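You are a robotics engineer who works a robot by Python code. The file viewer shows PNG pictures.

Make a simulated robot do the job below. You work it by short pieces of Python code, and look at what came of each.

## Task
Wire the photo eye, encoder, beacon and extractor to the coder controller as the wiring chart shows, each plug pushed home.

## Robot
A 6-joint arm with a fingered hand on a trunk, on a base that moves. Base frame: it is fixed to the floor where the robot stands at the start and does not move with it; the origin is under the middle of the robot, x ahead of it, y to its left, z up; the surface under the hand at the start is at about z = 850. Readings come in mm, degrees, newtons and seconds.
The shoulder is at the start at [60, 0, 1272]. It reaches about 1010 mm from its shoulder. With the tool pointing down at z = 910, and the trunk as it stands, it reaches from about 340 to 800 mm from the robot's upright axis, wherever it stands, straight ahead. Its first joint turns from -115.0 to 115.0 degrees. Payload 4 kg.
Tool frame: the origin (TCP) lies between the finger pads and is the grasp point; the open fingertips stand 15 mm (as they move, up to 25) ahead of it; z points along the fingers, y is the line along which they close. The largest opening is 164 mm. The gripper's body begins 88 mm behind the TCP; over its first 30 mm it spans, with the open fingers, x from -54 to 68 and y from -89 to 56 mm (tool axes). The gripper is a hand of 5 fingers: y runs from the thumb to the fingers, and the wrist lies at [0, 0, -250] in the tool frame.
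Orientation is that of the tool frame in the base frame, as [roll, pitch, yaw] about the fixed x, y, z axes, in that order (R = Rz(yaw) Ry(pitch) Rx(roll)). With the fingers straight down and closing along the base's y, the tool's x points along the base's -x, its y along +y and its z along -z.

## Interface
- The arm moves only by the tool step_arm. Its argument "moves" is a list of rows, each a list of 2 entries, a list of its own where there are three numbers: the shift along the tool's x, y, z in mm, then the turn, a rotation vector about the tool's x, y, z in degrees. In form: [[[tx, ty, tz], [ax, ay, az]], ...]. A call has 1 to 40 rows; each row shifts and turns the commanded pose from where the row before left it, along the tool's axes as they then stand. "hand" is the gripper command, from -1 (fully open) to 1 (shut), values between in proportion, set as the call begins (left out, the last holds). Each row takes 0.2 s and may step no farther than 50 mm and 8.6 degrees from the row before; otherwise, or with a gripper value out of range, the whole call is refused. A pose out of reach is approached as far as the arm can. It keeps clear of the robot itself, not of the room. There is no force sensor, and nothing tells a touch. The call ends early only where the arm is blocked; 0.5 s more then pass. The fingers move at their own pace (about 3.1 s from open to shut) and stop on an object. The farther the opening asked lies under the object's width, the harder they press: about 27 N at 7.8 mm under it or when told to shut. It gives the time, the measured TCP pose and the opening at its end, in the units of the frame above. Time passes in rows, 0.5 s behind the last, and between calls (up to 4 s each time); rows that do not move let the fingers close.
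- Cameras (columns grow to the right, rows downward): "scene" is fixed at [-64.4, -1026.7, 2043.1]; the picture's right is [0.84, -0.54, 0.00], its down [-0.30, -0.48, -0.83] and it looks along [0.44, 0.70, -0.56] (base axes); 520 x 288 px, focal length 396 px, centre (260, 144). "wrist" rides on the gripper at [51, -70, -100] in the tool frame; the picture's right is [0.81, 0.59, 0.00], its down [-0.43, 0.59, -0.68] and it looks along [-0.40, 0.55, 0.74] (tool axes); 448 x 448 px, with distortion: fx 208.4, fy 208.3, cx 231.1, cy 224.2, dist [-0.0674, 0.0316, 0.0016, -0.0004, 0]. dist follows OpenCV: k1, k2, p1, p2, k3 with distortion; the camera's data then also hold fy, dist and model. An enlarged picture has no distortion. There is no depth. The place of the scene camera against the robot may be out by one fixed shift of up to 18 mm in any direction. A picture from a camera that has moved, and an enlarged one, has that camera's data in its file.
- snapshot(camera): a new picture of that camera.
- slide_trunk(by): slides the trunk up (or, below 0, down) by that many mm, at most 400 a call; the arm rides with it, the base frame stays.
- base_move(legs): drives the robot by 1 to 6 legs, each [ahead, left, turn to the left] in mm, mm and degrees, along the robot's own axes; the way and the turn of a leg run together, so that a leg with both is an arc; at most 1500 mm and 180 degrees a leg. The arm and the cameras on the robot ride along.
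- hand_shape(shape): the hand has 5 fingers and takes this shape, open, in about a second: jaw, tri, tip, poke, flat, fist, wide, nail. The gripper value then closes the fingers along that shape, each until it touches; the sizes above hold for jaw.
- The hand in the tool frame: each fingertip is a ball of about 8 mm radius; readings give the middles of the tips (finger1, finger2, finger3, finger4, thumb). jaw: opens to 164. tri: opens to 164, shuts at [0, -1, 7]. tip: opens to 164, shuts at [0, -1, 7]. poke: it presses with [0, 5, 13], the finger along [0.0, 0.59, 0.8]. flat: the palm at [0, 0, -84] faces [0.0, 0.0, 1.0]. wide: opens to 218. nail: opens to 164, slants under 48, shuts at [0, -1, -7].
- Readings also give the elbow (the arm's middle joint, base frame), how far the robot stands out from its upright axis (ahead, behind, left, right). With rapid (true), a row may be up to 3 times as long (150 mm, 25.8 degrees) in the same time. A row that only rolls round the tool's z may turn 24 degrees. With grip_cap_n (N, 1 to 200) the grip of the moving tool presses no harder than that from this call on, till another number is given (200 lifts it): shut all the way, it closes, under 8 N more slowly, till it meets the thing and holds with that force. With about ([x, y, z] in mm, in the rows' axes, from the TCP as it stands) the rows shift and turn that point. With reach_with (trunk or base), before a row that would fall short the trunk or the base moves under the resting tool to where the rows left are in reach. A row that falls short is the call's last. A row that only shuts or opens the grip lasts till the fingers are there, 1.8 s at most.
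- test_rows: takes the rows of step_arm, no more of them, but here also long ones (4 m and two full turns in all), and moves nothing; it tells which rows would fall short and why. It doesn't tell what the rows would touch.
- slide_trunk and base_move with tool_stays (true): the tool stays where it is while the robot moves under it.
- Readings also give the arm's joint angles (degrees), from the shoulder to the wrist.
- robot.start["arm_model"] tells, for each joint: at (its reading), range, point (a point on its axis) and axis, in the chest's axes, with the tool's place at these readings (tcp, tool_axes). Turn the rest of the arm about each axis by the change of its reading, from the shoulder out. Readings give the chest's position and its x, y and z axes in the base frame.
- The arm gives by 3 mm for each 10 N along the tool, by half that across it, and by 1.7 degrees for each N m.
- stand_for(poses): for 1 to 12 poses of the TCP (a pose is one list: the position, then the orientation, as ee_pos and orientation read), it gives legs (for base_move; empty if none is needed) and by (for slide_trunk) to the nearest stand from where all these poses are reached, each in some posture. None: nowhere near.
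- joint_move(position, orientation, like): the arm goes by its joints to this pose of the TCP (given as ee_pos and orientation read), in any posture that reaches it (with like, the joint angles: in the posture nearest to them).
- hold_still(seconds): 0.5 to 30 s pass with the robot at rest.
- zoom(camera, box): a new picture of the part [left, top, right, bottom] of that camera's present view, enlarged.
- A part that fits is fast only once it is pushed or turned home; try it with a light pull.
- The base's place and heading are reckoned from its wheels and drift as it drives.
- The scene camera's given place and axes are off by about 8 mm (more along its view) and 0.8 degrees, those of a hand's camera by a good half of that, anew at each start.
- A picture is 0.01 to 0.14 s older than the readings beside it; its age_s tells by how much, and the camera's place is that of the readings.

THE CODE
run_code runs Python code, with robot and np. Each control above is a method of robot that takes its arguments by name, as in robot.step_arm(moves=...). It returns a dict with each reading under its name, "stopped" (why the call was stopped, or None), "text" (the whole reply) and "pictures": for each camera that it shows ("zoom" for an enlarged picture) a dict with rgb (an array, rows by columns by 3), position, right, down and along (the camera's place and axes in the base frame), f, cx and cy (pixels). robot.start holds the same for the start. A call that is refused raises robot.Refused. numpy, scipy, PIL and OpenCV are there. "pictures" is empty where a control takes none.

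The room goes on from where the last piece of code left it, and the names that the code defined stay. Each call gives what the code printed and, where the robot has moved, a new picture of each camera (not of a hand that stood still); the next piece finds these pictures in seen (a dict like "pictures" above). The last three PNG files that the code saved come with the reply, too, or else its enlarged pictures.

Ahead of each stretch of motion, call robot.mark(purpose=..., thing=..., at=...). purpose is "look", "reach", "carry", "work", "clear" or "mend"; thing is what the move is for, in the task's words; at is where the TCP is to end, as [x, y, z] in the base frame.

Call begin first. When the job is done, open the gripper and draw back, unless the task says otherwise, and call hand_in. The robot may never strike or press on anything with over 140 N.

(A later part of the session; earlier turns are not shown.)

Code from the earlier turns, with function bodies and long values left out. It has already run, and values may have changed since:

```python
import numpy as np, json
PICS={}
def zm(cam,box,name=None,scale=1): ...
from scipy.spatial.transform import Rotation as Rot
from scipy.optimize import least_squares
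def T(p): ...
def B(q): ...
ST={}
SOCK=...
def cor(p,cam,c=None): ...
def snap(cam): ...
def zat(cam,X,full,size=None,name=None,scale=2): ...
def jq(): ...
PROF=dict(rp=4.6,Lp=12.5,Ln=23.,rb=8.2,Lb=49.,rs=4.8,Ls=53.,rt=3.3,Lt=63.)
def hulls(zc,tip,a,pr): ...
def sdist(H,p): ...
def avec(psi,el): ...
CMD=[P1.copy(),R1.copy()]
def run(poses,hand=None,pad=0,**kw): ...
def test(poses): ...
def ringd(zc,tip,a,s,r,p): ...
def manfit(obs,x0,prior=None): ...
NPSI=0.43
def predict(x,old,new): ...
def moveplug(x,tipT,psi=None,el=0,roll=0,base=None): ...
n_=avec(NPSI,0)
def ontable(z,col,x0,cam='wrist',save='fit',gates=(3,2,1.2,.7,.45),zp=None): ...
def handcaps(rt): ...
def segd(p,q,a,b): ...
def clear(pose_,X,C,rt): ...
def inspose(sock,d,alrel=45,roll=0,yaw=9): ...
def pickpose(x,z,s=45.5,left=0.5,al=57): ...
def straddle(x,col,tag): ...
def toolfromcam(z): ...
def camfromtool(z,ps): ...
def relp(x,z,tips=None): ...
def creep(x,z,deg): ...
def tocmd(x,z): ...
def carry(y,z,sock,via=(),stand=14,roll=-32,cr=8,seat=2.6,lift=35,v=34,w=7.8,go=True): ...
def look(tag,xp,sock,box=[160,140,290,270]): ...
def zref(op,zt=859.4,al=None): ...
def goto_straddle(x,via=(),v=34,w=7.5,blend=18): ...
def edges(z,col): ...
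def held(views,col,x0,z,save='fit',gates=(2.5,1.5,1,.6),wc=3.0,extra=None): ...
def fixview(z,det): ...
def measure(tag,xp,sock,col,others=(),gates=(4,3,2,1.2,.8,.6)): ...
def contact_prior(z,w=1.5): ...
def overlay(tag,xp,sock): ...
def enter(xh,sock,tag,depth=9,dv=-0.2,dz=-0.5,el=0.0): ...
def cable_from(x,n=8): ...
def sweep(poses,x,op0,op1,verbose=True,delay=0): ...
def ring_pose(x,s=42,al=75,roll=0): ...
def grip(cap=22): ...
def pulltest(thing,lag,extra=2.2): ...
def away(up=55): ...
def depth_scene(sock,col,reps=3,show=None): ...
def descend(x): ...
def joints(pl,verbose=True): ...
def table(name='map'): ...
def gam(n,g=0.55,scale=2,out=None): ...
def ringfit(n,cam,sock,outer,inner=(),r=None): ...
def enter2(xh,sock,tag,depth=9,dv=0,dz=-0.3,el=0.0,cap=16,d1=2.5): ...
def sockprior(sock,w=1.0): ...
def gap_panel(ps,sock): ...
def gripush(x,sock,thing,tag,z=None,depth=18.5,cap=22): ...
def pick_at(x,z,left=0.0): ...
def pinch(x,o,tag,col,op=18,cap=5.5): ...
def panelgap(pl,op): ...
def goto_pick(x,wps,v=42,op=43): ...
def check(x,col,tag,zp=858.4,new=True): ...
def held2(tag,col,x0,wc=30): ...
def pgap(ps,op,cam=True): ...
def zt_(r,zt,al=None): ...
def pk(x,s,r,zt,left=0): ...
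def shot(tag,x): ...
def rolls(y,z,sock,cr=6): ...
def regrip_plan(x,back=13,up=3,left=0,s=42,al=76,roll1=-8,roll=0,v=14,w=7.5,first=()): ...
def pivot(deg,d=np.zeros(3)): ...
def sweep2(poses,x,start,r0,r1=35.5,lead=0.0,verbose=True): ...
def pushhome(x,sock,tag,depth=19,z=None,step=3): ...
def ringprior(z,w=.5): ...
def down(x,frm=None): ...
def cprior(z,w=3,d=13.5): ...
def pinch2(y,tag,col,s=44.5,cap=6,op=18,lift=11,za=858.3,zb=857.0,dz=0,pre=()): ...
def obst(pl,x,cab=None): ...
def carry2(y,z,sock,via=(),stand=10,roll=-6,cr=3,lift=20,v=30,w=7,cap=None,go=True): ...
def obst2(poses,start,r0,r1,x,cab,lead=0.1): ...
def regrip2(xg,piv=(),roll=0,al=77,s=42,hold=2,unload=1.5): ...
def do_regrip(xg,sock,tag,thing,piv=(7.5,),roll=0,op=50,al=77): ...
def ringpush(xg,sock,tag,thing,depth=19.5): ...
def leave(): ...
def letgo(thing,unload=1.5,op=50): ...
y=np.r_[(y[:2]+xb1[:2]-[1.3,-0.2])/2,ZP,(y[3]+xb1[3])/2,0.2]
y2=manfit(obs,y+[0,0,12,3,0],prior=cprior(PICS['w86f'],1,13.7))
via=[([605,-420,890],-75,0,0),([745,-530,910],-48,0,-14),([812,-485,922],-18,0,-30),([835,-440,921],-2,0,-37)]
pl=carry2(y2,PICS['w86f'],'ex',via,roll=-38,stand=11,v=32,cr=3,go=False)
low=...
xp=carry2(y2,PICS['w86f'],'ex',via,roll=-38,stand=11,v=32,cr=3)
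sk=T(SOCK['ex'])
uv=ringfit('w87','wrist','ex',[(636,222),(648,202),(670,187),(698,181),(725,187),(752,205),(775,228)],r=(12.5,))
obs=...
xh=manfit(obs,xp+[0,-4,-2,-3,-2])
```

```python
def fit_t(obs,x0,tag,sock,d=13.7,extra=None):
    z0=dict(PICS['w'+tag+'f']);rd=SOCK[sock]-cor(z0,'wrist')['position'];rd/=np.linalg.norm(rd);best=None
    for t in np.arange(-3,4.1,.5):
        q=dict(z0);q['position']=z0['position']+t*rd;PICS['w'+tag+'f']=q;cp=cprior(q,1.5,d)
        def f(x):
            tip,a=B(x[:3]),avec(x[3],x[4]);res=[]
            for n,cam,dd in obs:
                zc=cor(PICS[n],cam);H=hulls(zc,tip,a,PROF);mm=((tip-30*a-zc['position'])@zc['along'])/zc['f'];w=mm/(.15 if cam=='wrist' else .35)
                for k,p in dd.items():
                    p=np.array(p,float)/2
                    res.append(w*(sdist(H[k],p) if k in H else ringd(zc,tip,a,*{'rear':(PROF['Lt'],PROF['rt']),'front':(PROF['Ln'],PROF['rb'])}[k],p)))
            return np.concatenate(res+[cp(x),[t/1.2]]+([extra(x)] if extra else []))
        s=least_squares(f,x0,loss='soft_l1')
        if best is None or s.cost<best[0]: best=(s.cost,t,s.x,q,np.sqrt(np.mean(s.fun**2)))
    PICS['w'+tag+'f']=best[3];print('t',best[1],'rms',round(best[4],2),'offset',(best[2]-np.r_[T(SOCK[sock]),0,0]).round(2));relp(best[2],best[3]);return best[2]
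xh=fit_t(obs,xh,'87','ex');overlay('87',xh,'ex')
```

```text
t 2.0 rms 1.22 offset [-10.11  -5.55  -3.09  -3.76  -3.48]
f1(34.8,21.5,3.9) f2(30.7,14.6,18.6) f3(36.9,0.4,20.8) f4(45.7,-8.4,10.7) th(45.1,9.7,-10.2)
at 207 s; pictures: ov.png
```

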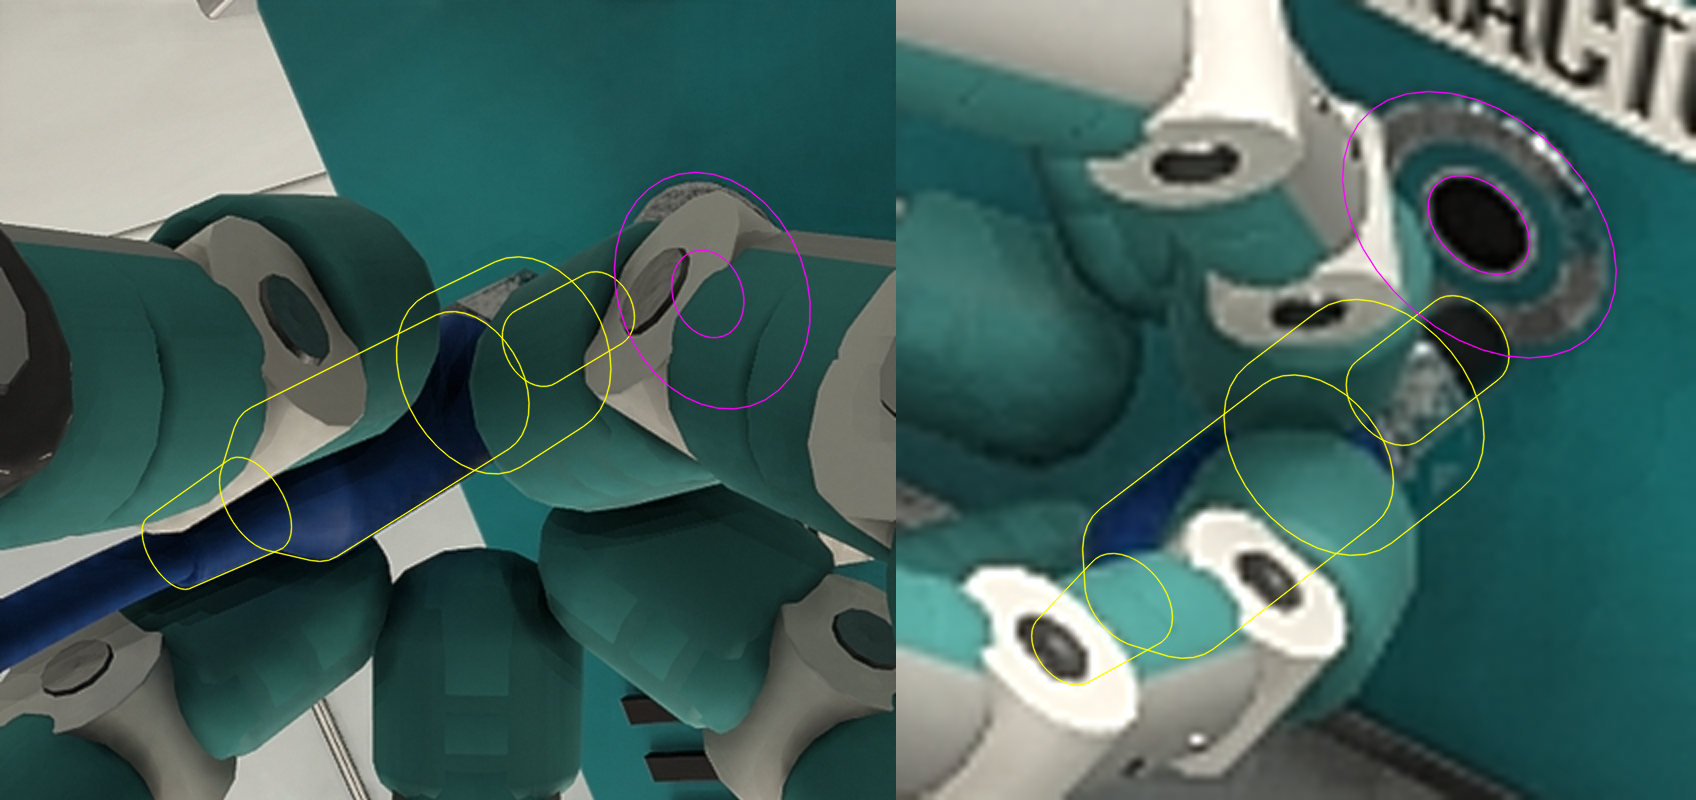

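```python
xh[2]-=0.3
robot.mark(purpose='work',thing='blue plug into the extractor',at=(CMD[0]+18*n_).tolist())
XH=xh.copy();BASE=tuple(c.copy() for c in CMD)
r=run([moveplug(XH,sk+[-7,-2.5,-1.5],psi=-1.5,el=-1.5),moveplug(XH,sk+[-3,0,0],el=0.3)]);print(r['fingertips'])
xp=predict(XH,BASE,tuple(CMD));look('88',xp,'ex');PICS['w88f']=fixview(PICS['w88'],{});overlay('88',xp,'ex');gam('w88',.6);gam('s88c',.7)
```

```text
t 208.3 stopped None err [ 1.52 -1.99  1.8 ] rot [-0.1   0.06 -0.02] open 23.0 q [15.2, 65.9, 0.0, 84.9, -3.6, -34.3, -4.9]
[[13.5, -4.3, 4.1], [7.5, 11.3, 3.8], [-8.1, 12.1, 4.4], [-18.7, 0.2, 6.0], [0.0, -20.1, 7.7]]
view fix [-0.24  0.27 -0.39] [0. 0. 0.] res 0
at 208 s; pictures: scene, wrist, ov.png, w88g.png, s88cg.png
```

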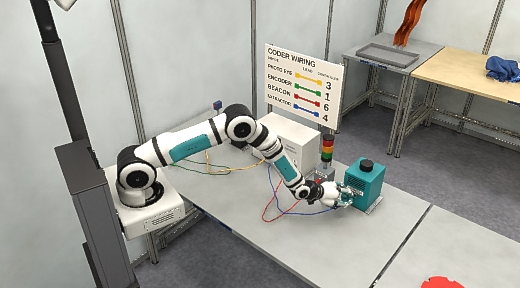

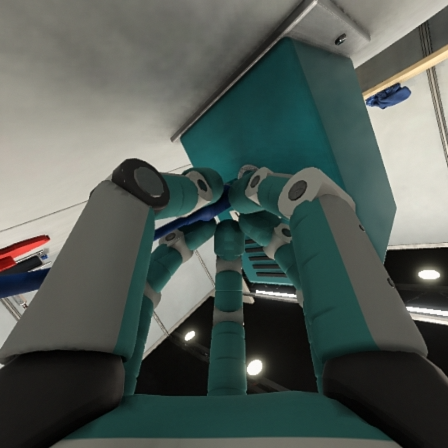

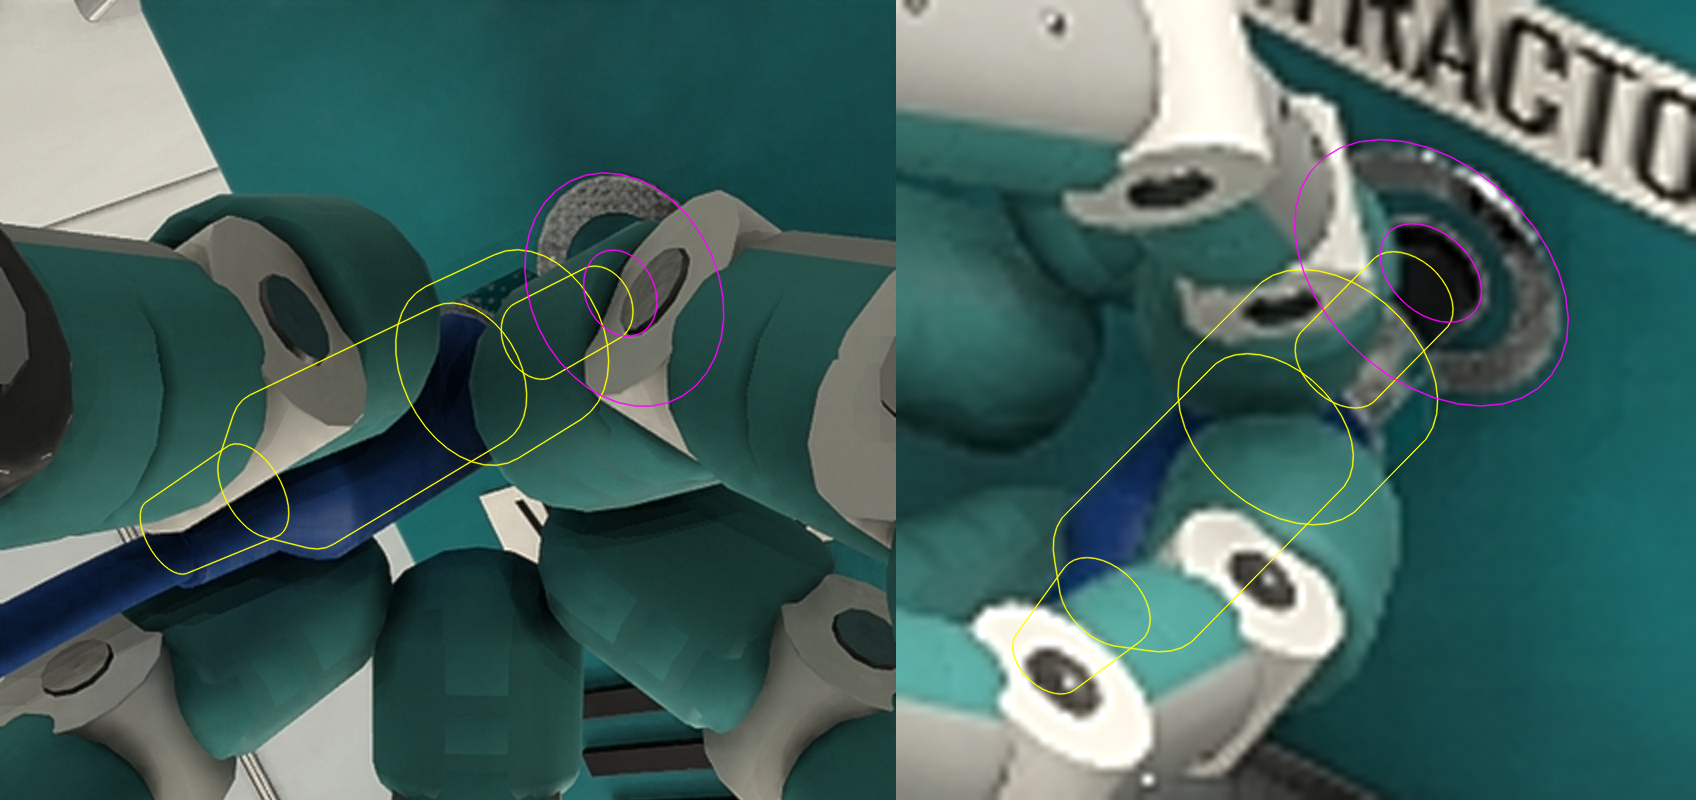

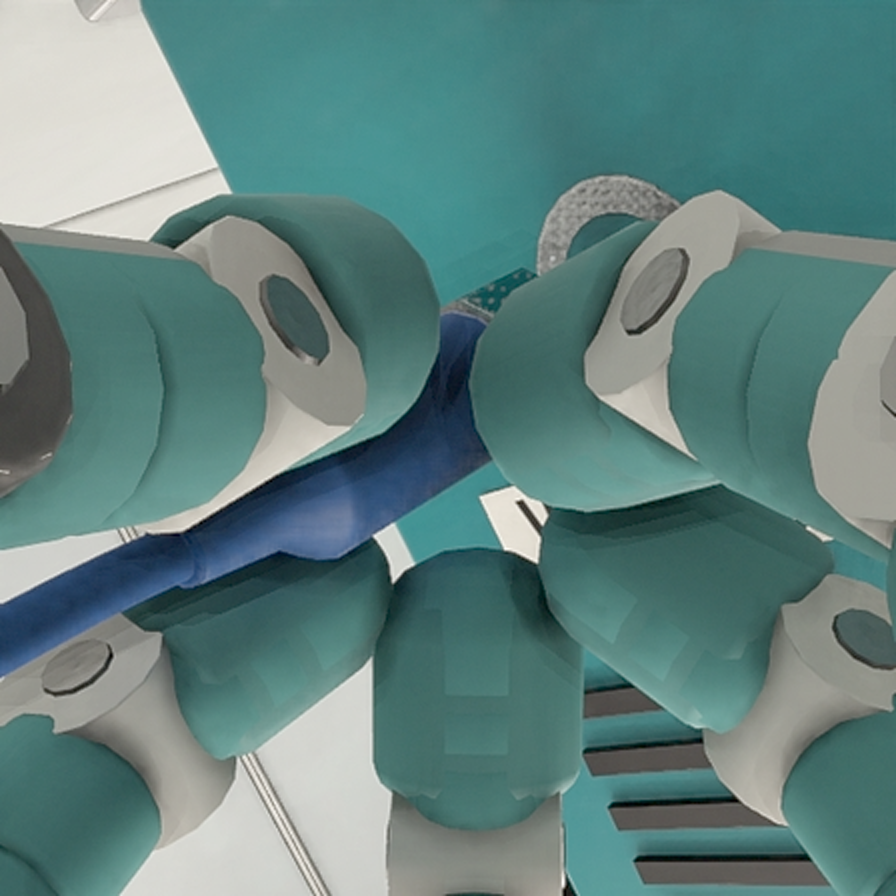

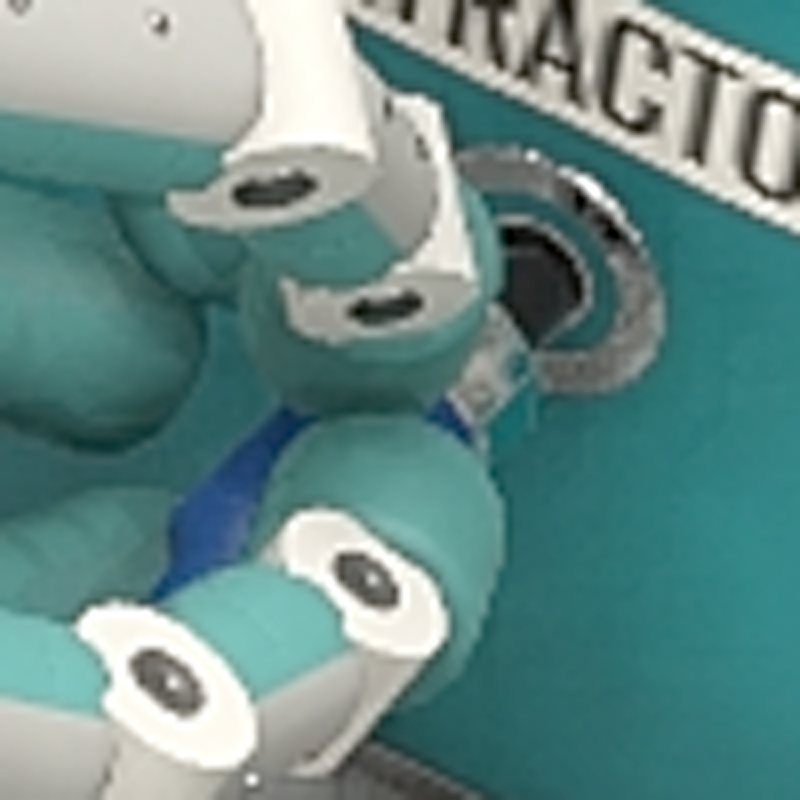

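```python
uv=ringfit('w88','wrist','ex',[(537,268),(538,238),(548,211),(567,189),(592,177),(620,175),(650,183),(678,202)],[(567,252),(575,230),(592,216),(615,211),(640,218)],r=(12.5,8.45))
PICS['w88f']=fixview(PICS['w88'],{'ex':(PICS['w88'],uv)})
obs=[('w88f','wrist',dict(body=[(488,465),(450,486),(400,515),(360,543),(335,559),(315,559),(442,317),(462,313)],front=[(475,315),(487,322)],tail=[(197,588),(235,571),(278,554)],rear=[(190,540),(202,560),(202,580)])),
     ('s88c','scene',dict(pin=[(520,247),(548,254),(570,280),(575,305),(560,325),(537,346)],front=[(447,400),(462,418),(473,445)],body=[(172,510),(205,480),(250,438),(280,411)]))]
xh=fit_t(obs,xp,'88','ex');overlay('88',xh,'ex')
```

```text
w88 ring off [ 1.03 -0.15] r [12.47  8.45] rms 0.08
view fix [-0.59 -0.14 -0.08] [-0.02 -0.05 -0.09] res 0.2926700619128312
t 1.5 rms 0.89 offset [-2.77 -1.18  1.25  0.06 -0.2 ]
f1(35.3,21.6,3.8) f2(31.2,14.6,18.4) f3(37.3,0.4,20.6) f4(46.1,-8.4,10.5) th(45.5,9.7,-10.4)
at 208 s; pictures: ov.png
```

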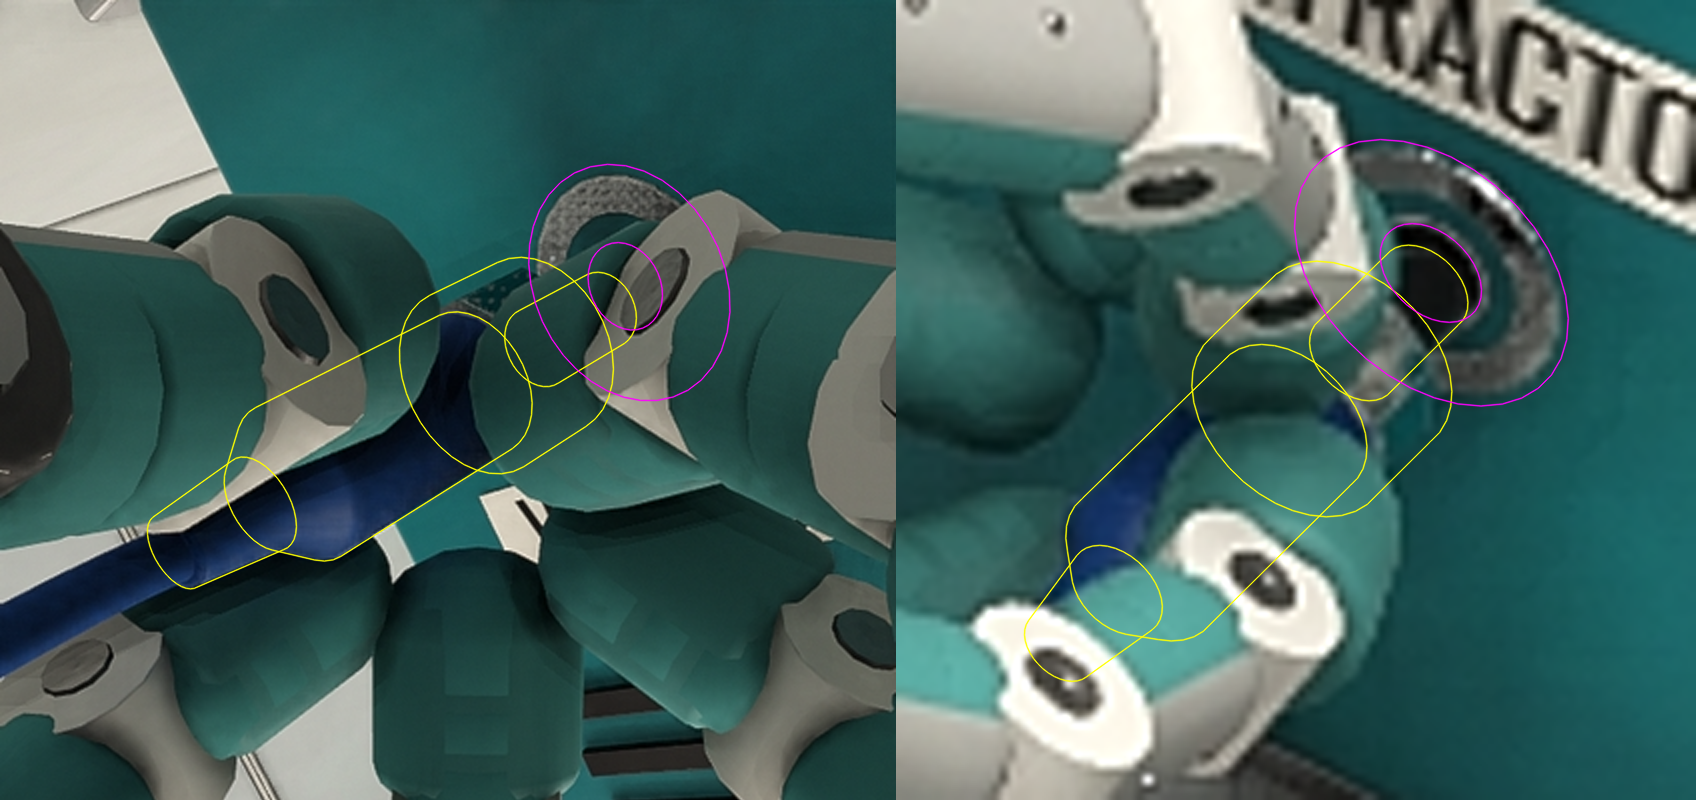

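```python
XH=xh.copy();BASE=tuple(c.copy() for c in CMD)
pl=[moveplug(XH,sk+[d,0,0],psi=XH[3],el=XH[4]) for d in(-2,1,4)];print(gap_panel(pl[-1],'ex'))
r=run(pl);print(r['fingertips'])
xp=predict(XH,BASE,tuple(CMD));look('89',xp,'ex');PICS['w89f']=fixview(PICS['w89'],{});overlay('89',xp,'ex');gam('s89c',.7)
```

```text
[21.1 16.2 23.6 35.4 34. ]
t 209.8 stopped None err [-0.78 -1.46  2.15] rot [0.04 0.34 0.05] open 23.0 q [14.7, 66.3, 0.0, 84.0, -2.8, -33.7, -5.3]
[[13.5, -4.3, 4.1], [7.5, 11.3, 3.8], [-8.1, 12.1, 4.4], [-18.7, 0.2, 6.0], [0.0, -20.1, 7.7]]
view fix [ 0.77  0.14 -0.47] [0. 0. 0.] res 0
at 210 s; pictures: scene, wrist, s89c.png, ov.png, s89cg.png
```

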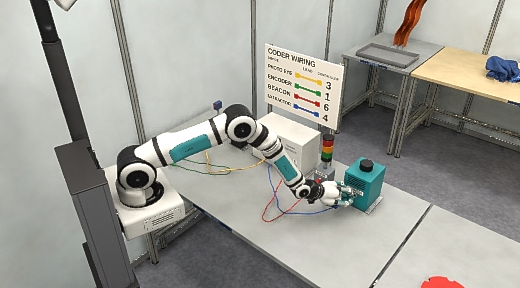

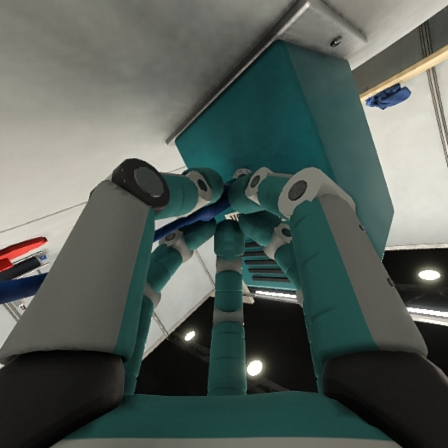

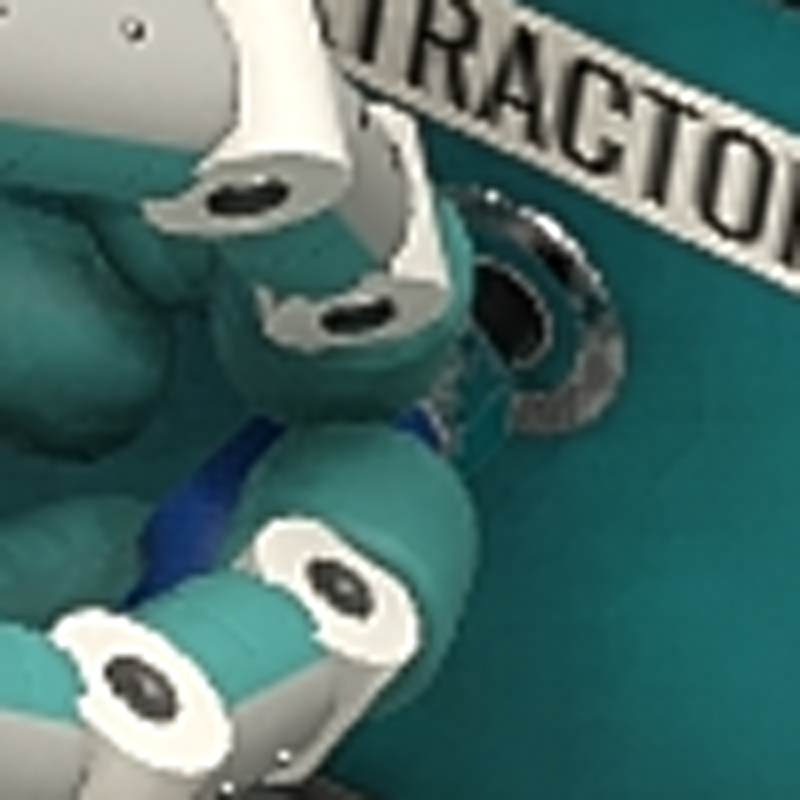

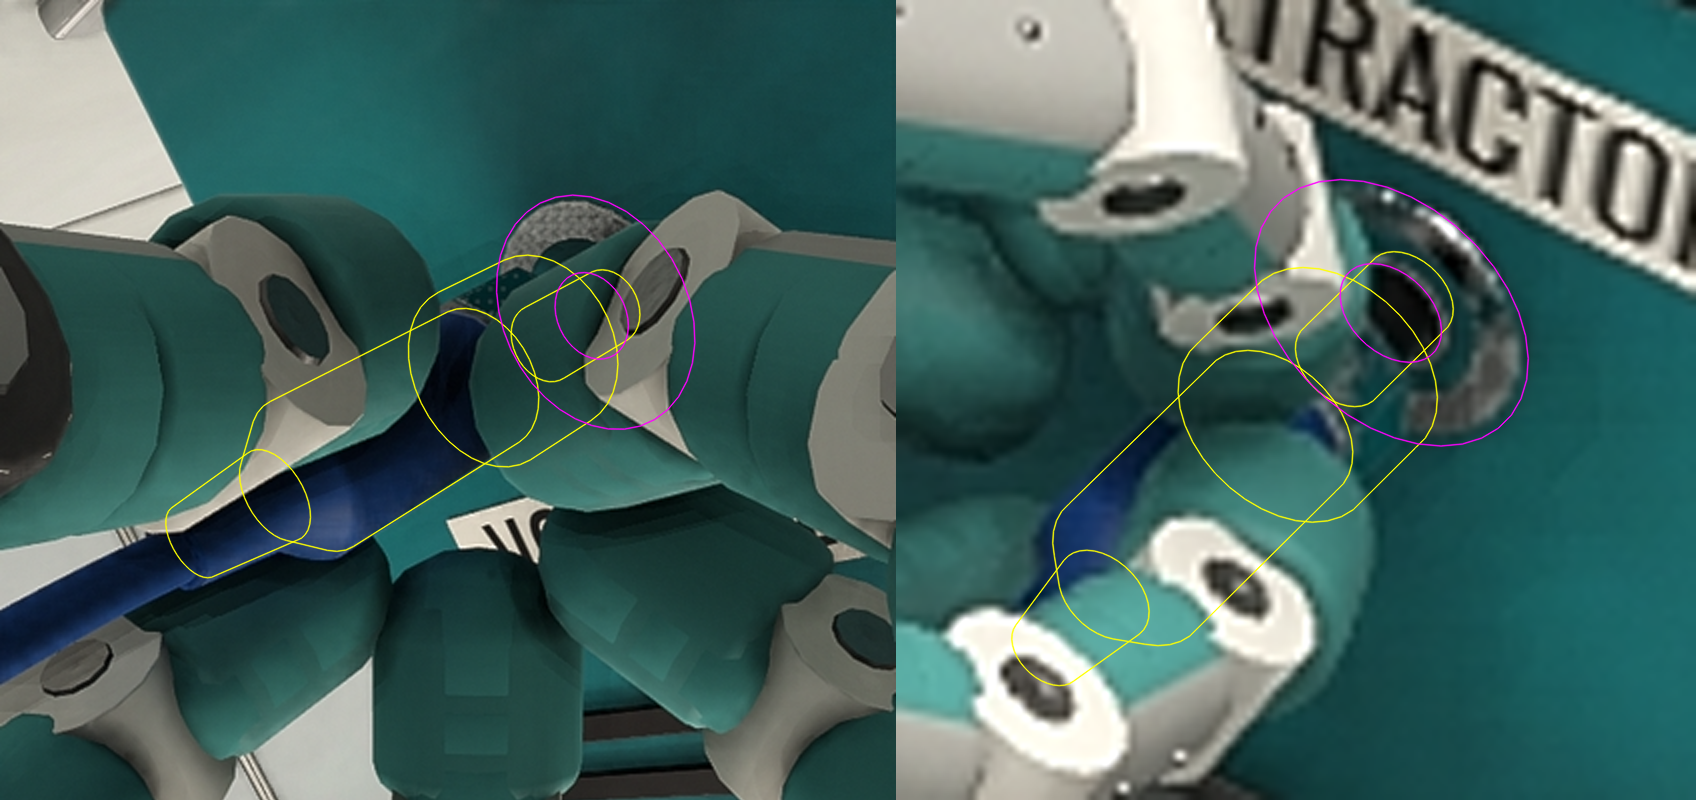

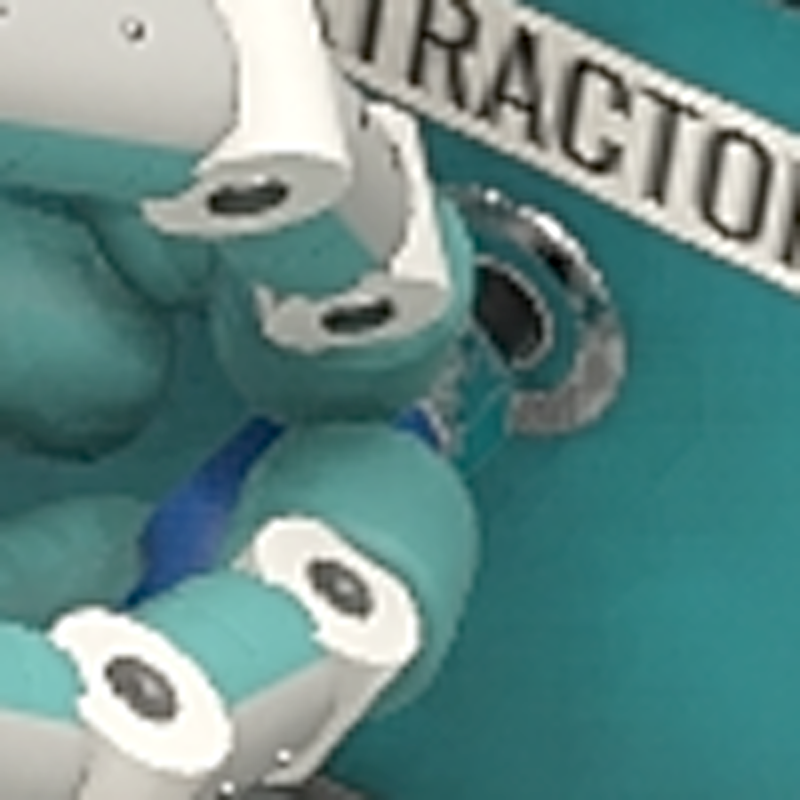

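```python
def handdown():
    t=[CMD[1]@np.array(ST['fingertips'][i]) for i in(3,4)];d=np.cross(n_,t[0]-t[1]);d/=np.linalg.norm(d);return d if d[2]<0 else -d
hd=handdown();print(T(hd))
pl=[pivot(a_,f*n_+dz*hd) for a_,f,dz in((5,1.5,.7),(10,3.6,1.4),(15,5.8,1.8))];print([gap_panel(p,'ex').min() for p in pl]);joints(pl)
r=run(pl,grip_cap_n=15);print(r['fingertips'])
xp=np.r_[sk+[6.5,0,0],NPSI,0];look('90',xp,'ex');PICS['w90f']=fixview(PICS['w90'],{});overlay('90',xp,'ex');gam('w90',.6)
```

```text
[ 0.01 -0.75 -0.66]
[np.float64(17.1), np.float64(17.1), np.float64(17.0)]
[[ 16  18  20]
 [ 68  70  72]
 [ 84  82  81]
 [-12 -20 -26]
 [-39 -43 -47]
 [  1   6   9]
 [  0   0   0]]
t 210.9 stopped None err [-1.96 -0.63  0.77] rot [-0.19  0.09 -0.19] open 20.5 q [20.0, 71.6, 0.0, 80.8, -26.0, -47.2, 9.2]
[[4.8, -4.9, 0.9], [5.9, 7.4, 1.7], [-6.2, 7.1, 2.5], [-17.2, 2.5, 5.0], [-0.1, -16.9, 5.8]]
view fix [ 0.52  0.29 -0.14] [0. 0. 0.] res 0
at 211 s; pictures: scene, wrist, s90c.png, ov.png, w90g.png
```

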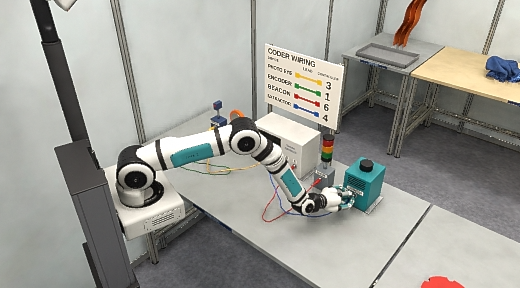

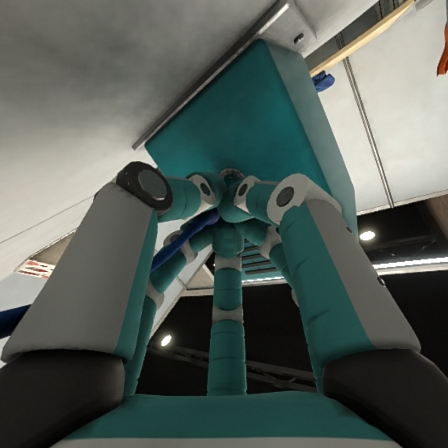

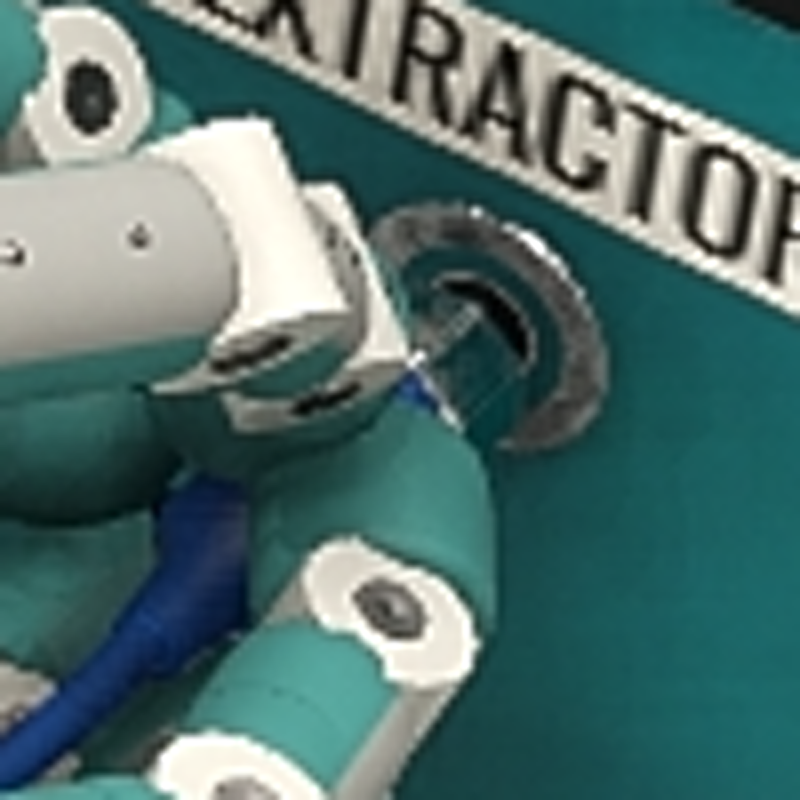

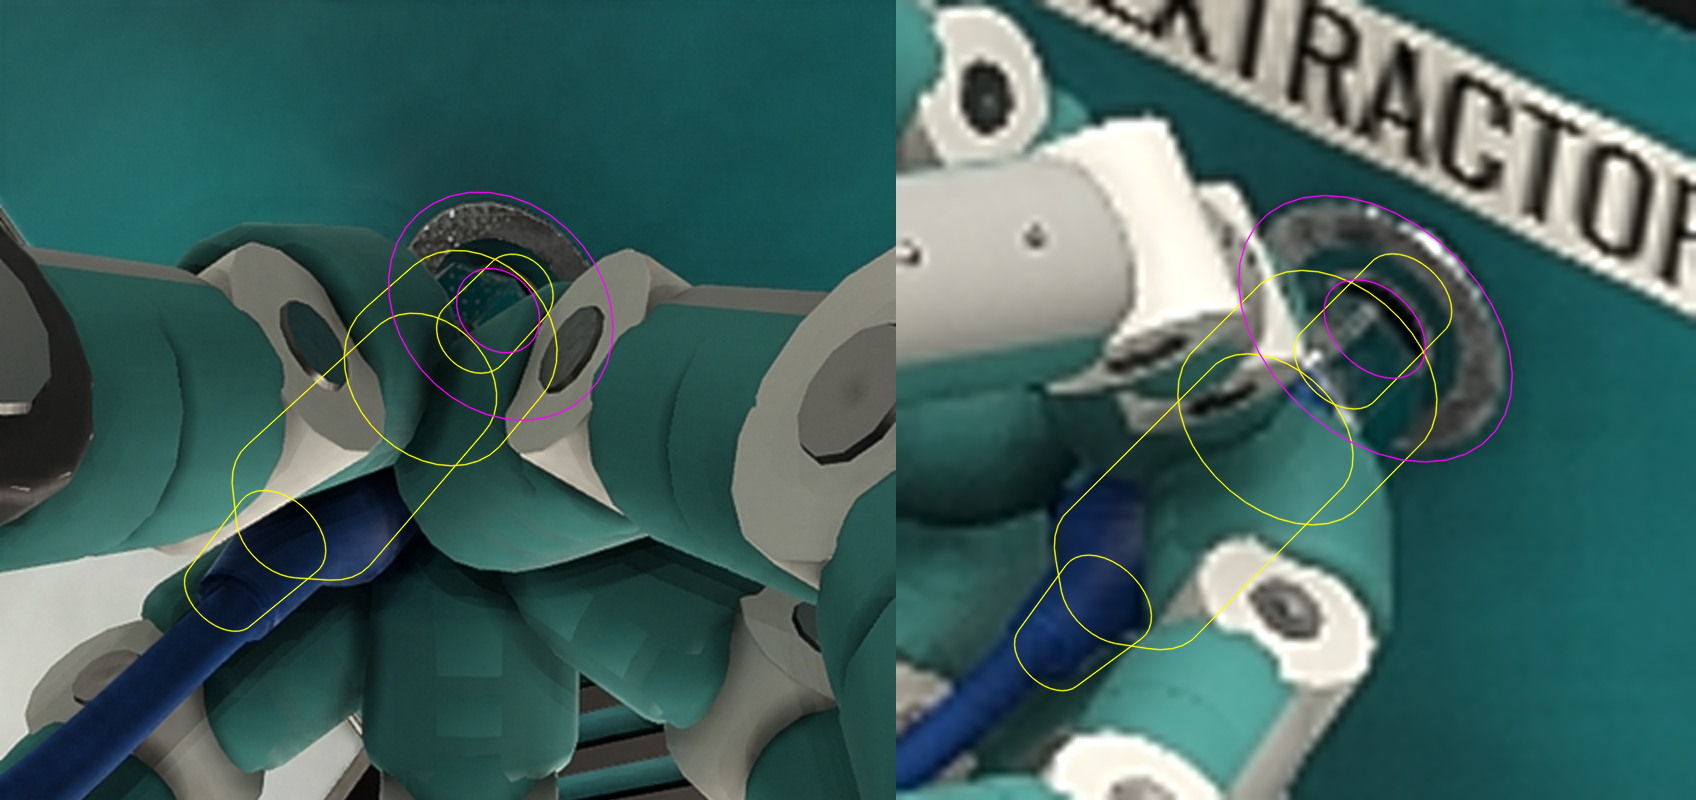

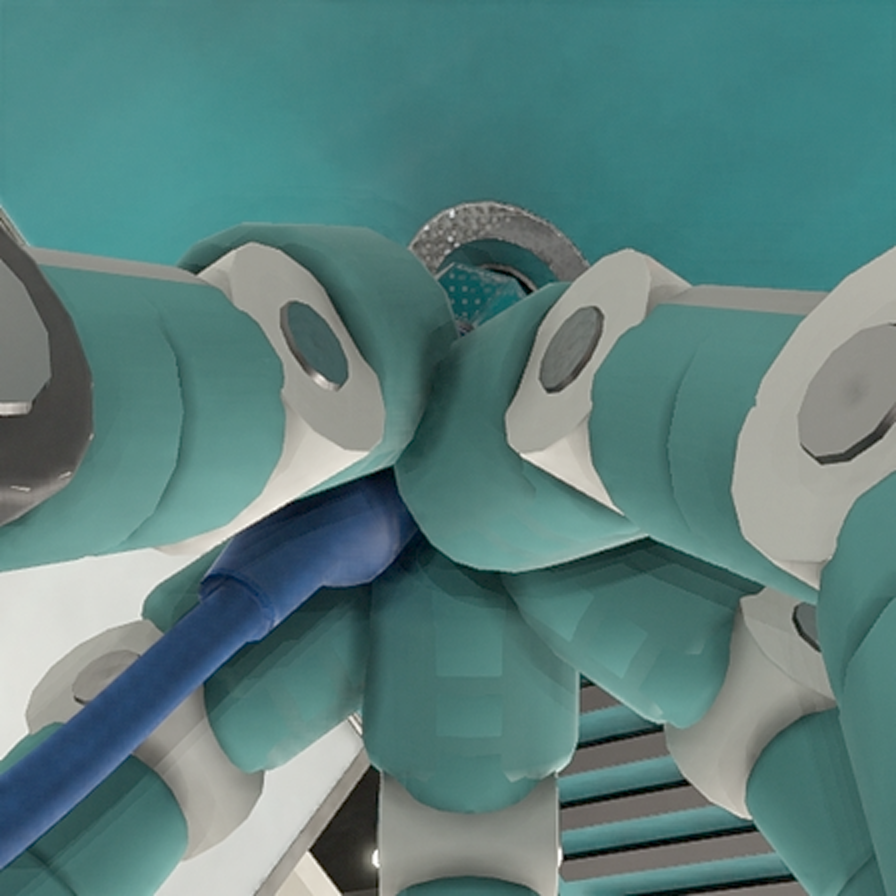

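```python
sk=T(SOCK['ex']);xg=np.r_[sk+[6.5,0,0.2],-1,3]
print(T(CMD[0]),np.degrees(Rot.from_matrix(CMD[1]).as_euler('xyz')))
import itertools
for piv in [(),(7.5,)]:
  for roll in (0,-10,-20):
    p1,p2=regrip2(xg,piv=piv,roll=roll,hold=0)
    print(piv,roll,len(p2))
    o=sweep2(p2,xg,p1[-1],[33,33,33,33,33] if False else None,r1=33) if False else None
```

```text
[ 821.56 -422.29  929.23] [107.31   2.81  90.79]
() 0 8
() -10 6
() -20 5
(7.5,) 0 7
(7.5,) -10 6
(7.5,) -20 5
at 211 s; pictures: none, as the robot has not moved
```

```python
r0=[np.hypot(*t[:2]) for t in ST['fingertips']];print(r0)
for piv in [(),(7.5,)]:
  for roll in (0,-10,-20):
    p1,p2=regrip2(xg,piv=piv,roll=roll,hold=0)
    print(piv,roll,len(p2),'gap p1',gap_panel(p1[-1],'ex'))
    o=sweep2(p2,xg,p1[-1],[33]*5,r1=33)
    print(joints(p2[-1:],False).round(0), 'cam z',(p2[-1][0]+p2[-1][1]@np.array([51,-70,-100.]))[2])
S=snap('scene');zat('scene',SOCK['ex'],S,name='sx')
zm('wrist',[100,80,350,330],'wx',2)
```

```text
[np.float64(6.859300255857007), np.float64(9.464142856064674), np.float64(9.426027795418387), np.float64(17.380736463107656), np.float64(16.900295855398507)]
() 0 8 gap p1 [22.8 20.1 23.1 29.9 29. ]
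[[ 3  3  4  4  5  6  7  8  9 10 11 12 13 14 14 15]
 [11 11 11 12 12 13 14 15 16 17 18 19 19 19 19 19]
 [13 14 14 15 15 16 17 17 18 19 20 20 21 21 21 22]
 [20 20 20 19 19 18 18 18 17 17 18 18 18 18 18 18]]
[[ 27.  80.  68. -53. -55.  62.   0.]] cam z 916.2866408619386
() -10 6 gap p1 [22.8 20.1 23.1 29.9 29. ]
[[ 3  4  4  5  6  8  9 11 12 13 14 15]
 [11 11 12 13 14 14 14 14 14 14 14 13]
 [14 14 15 15 16 17 18 20 20 21 21 22]
 [20 20 19 18 17 16 15 14 13 13 13 13]]
[[ 26.  79.  70. -49. -54.  49.   0.]] cam z 902.0060755736982
() -20 5 gap p1 [22.8 20.1 23.1 29.9 29. ]
[[ 4  4  5  6  8 10 12 13 14 15]
 [11 12 12 12 11 10  9  8  8  7]
 [14 14 15 16 17 19 20 21 21 21]
 [20 19 18 16 14 12 11  9  9  8]]
[[ 25.  79.  71. -45. -54.  37.   0.]] cam z 888.2171860987862
(7.5,) 0 7 gap p1 [24.6 22.6 24.6 29.3 29. ]
[[ 4  4  4  5  5  7  8  9 10 12 13 14 14 15]
 [ 8  9 10 11 12 13 14 16 17 17 18 18 19 19]
 [19 19 19 19 19 20 20 20 21 21 21 21 22 22]
 [16 15 15 15 15 15 15 15 16 16 17 18 18 18]]
[[ 27.  80.  68. -53. -55.  62.   0.]] cam z 916.2866408619385
(7.5,) -10 6 gap p1 [24.6 22.6 24.6 29.3 29. ]
[[ 4  4  5  5  7  8 10 11 12 14 14 15]
 [ 8  8  9  9 10 11 12 12 13 13 13 13]
 [19 19 19 19 20 20 20 21 21 21 21 22]
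 [15 15 15 14 13 13 13 13 12 13 13 13]]
[[ 26.  79.  70. -49. -54.  49.   0.]] cam z 902.0060755736982
(7.5,) -20 5 gap p1 [24.6 22.6 24.6 29.3 29. ]
[[ 4  4  5  6  8 10 12 13 14 15]
 [ 8  8  8  8  8  8  8  8  8  7]
 [19 19 19 20 20 21 21 21 21 21]
 [15 15 14 13 12 10 10  9  9  8]]
[[ 25.  79.  71. -45. -54.  37.   0.]] cam z 888.2171860987863
at 211 s; pictures: sx.png, wx.png
```

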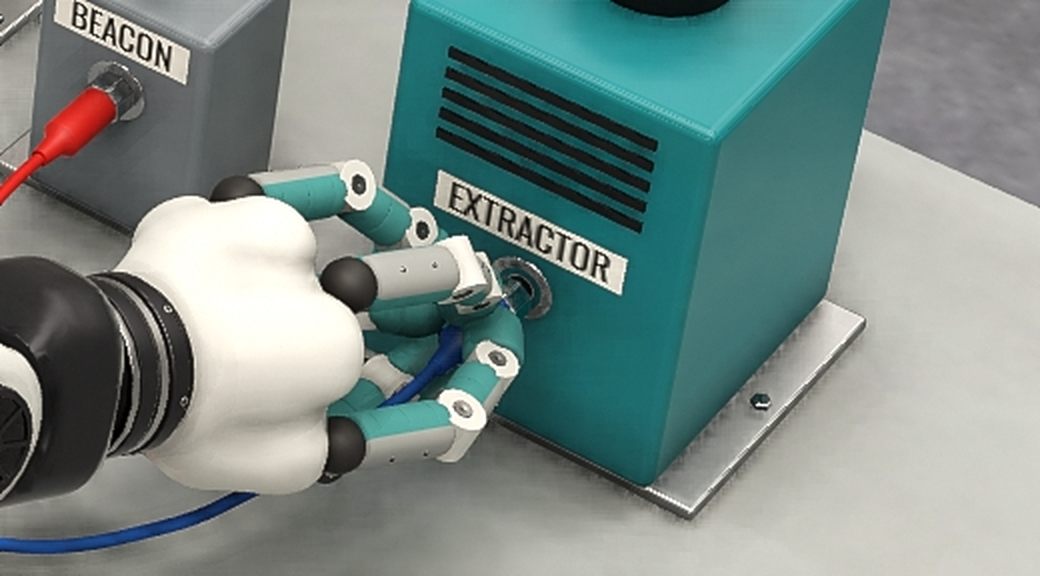

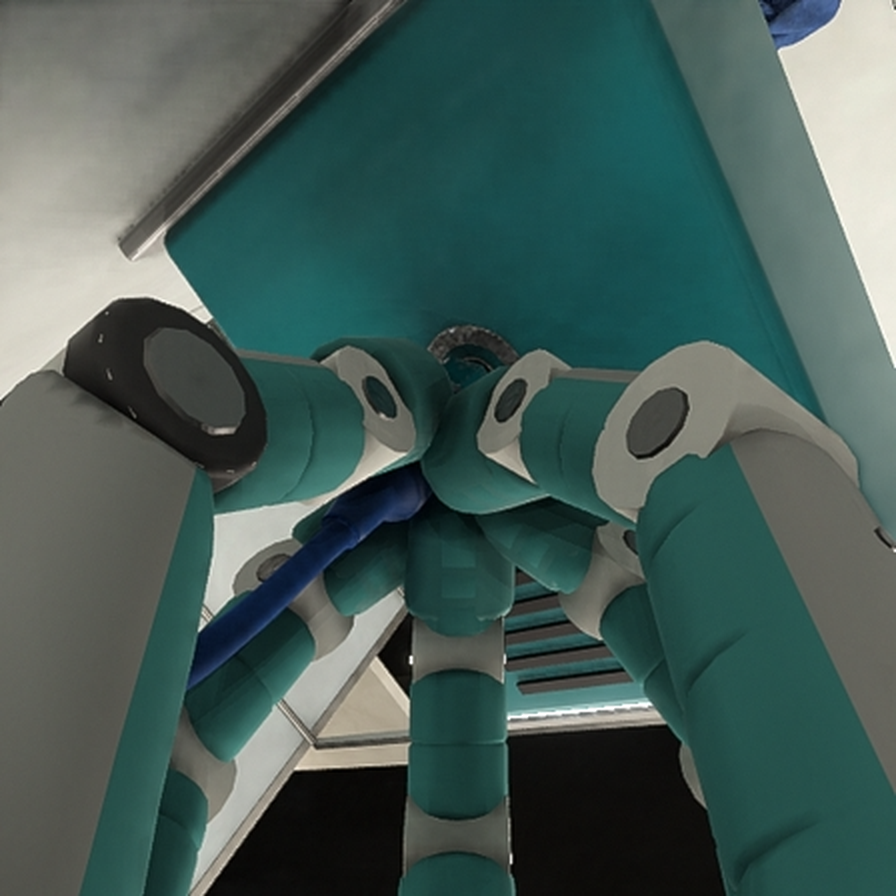

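```python
look('90b',xg,'ex');overlay('90b',xg,'ex')
```

```text
at 211 s; pictures: s90b.png, s90bc.png, ov.png
```

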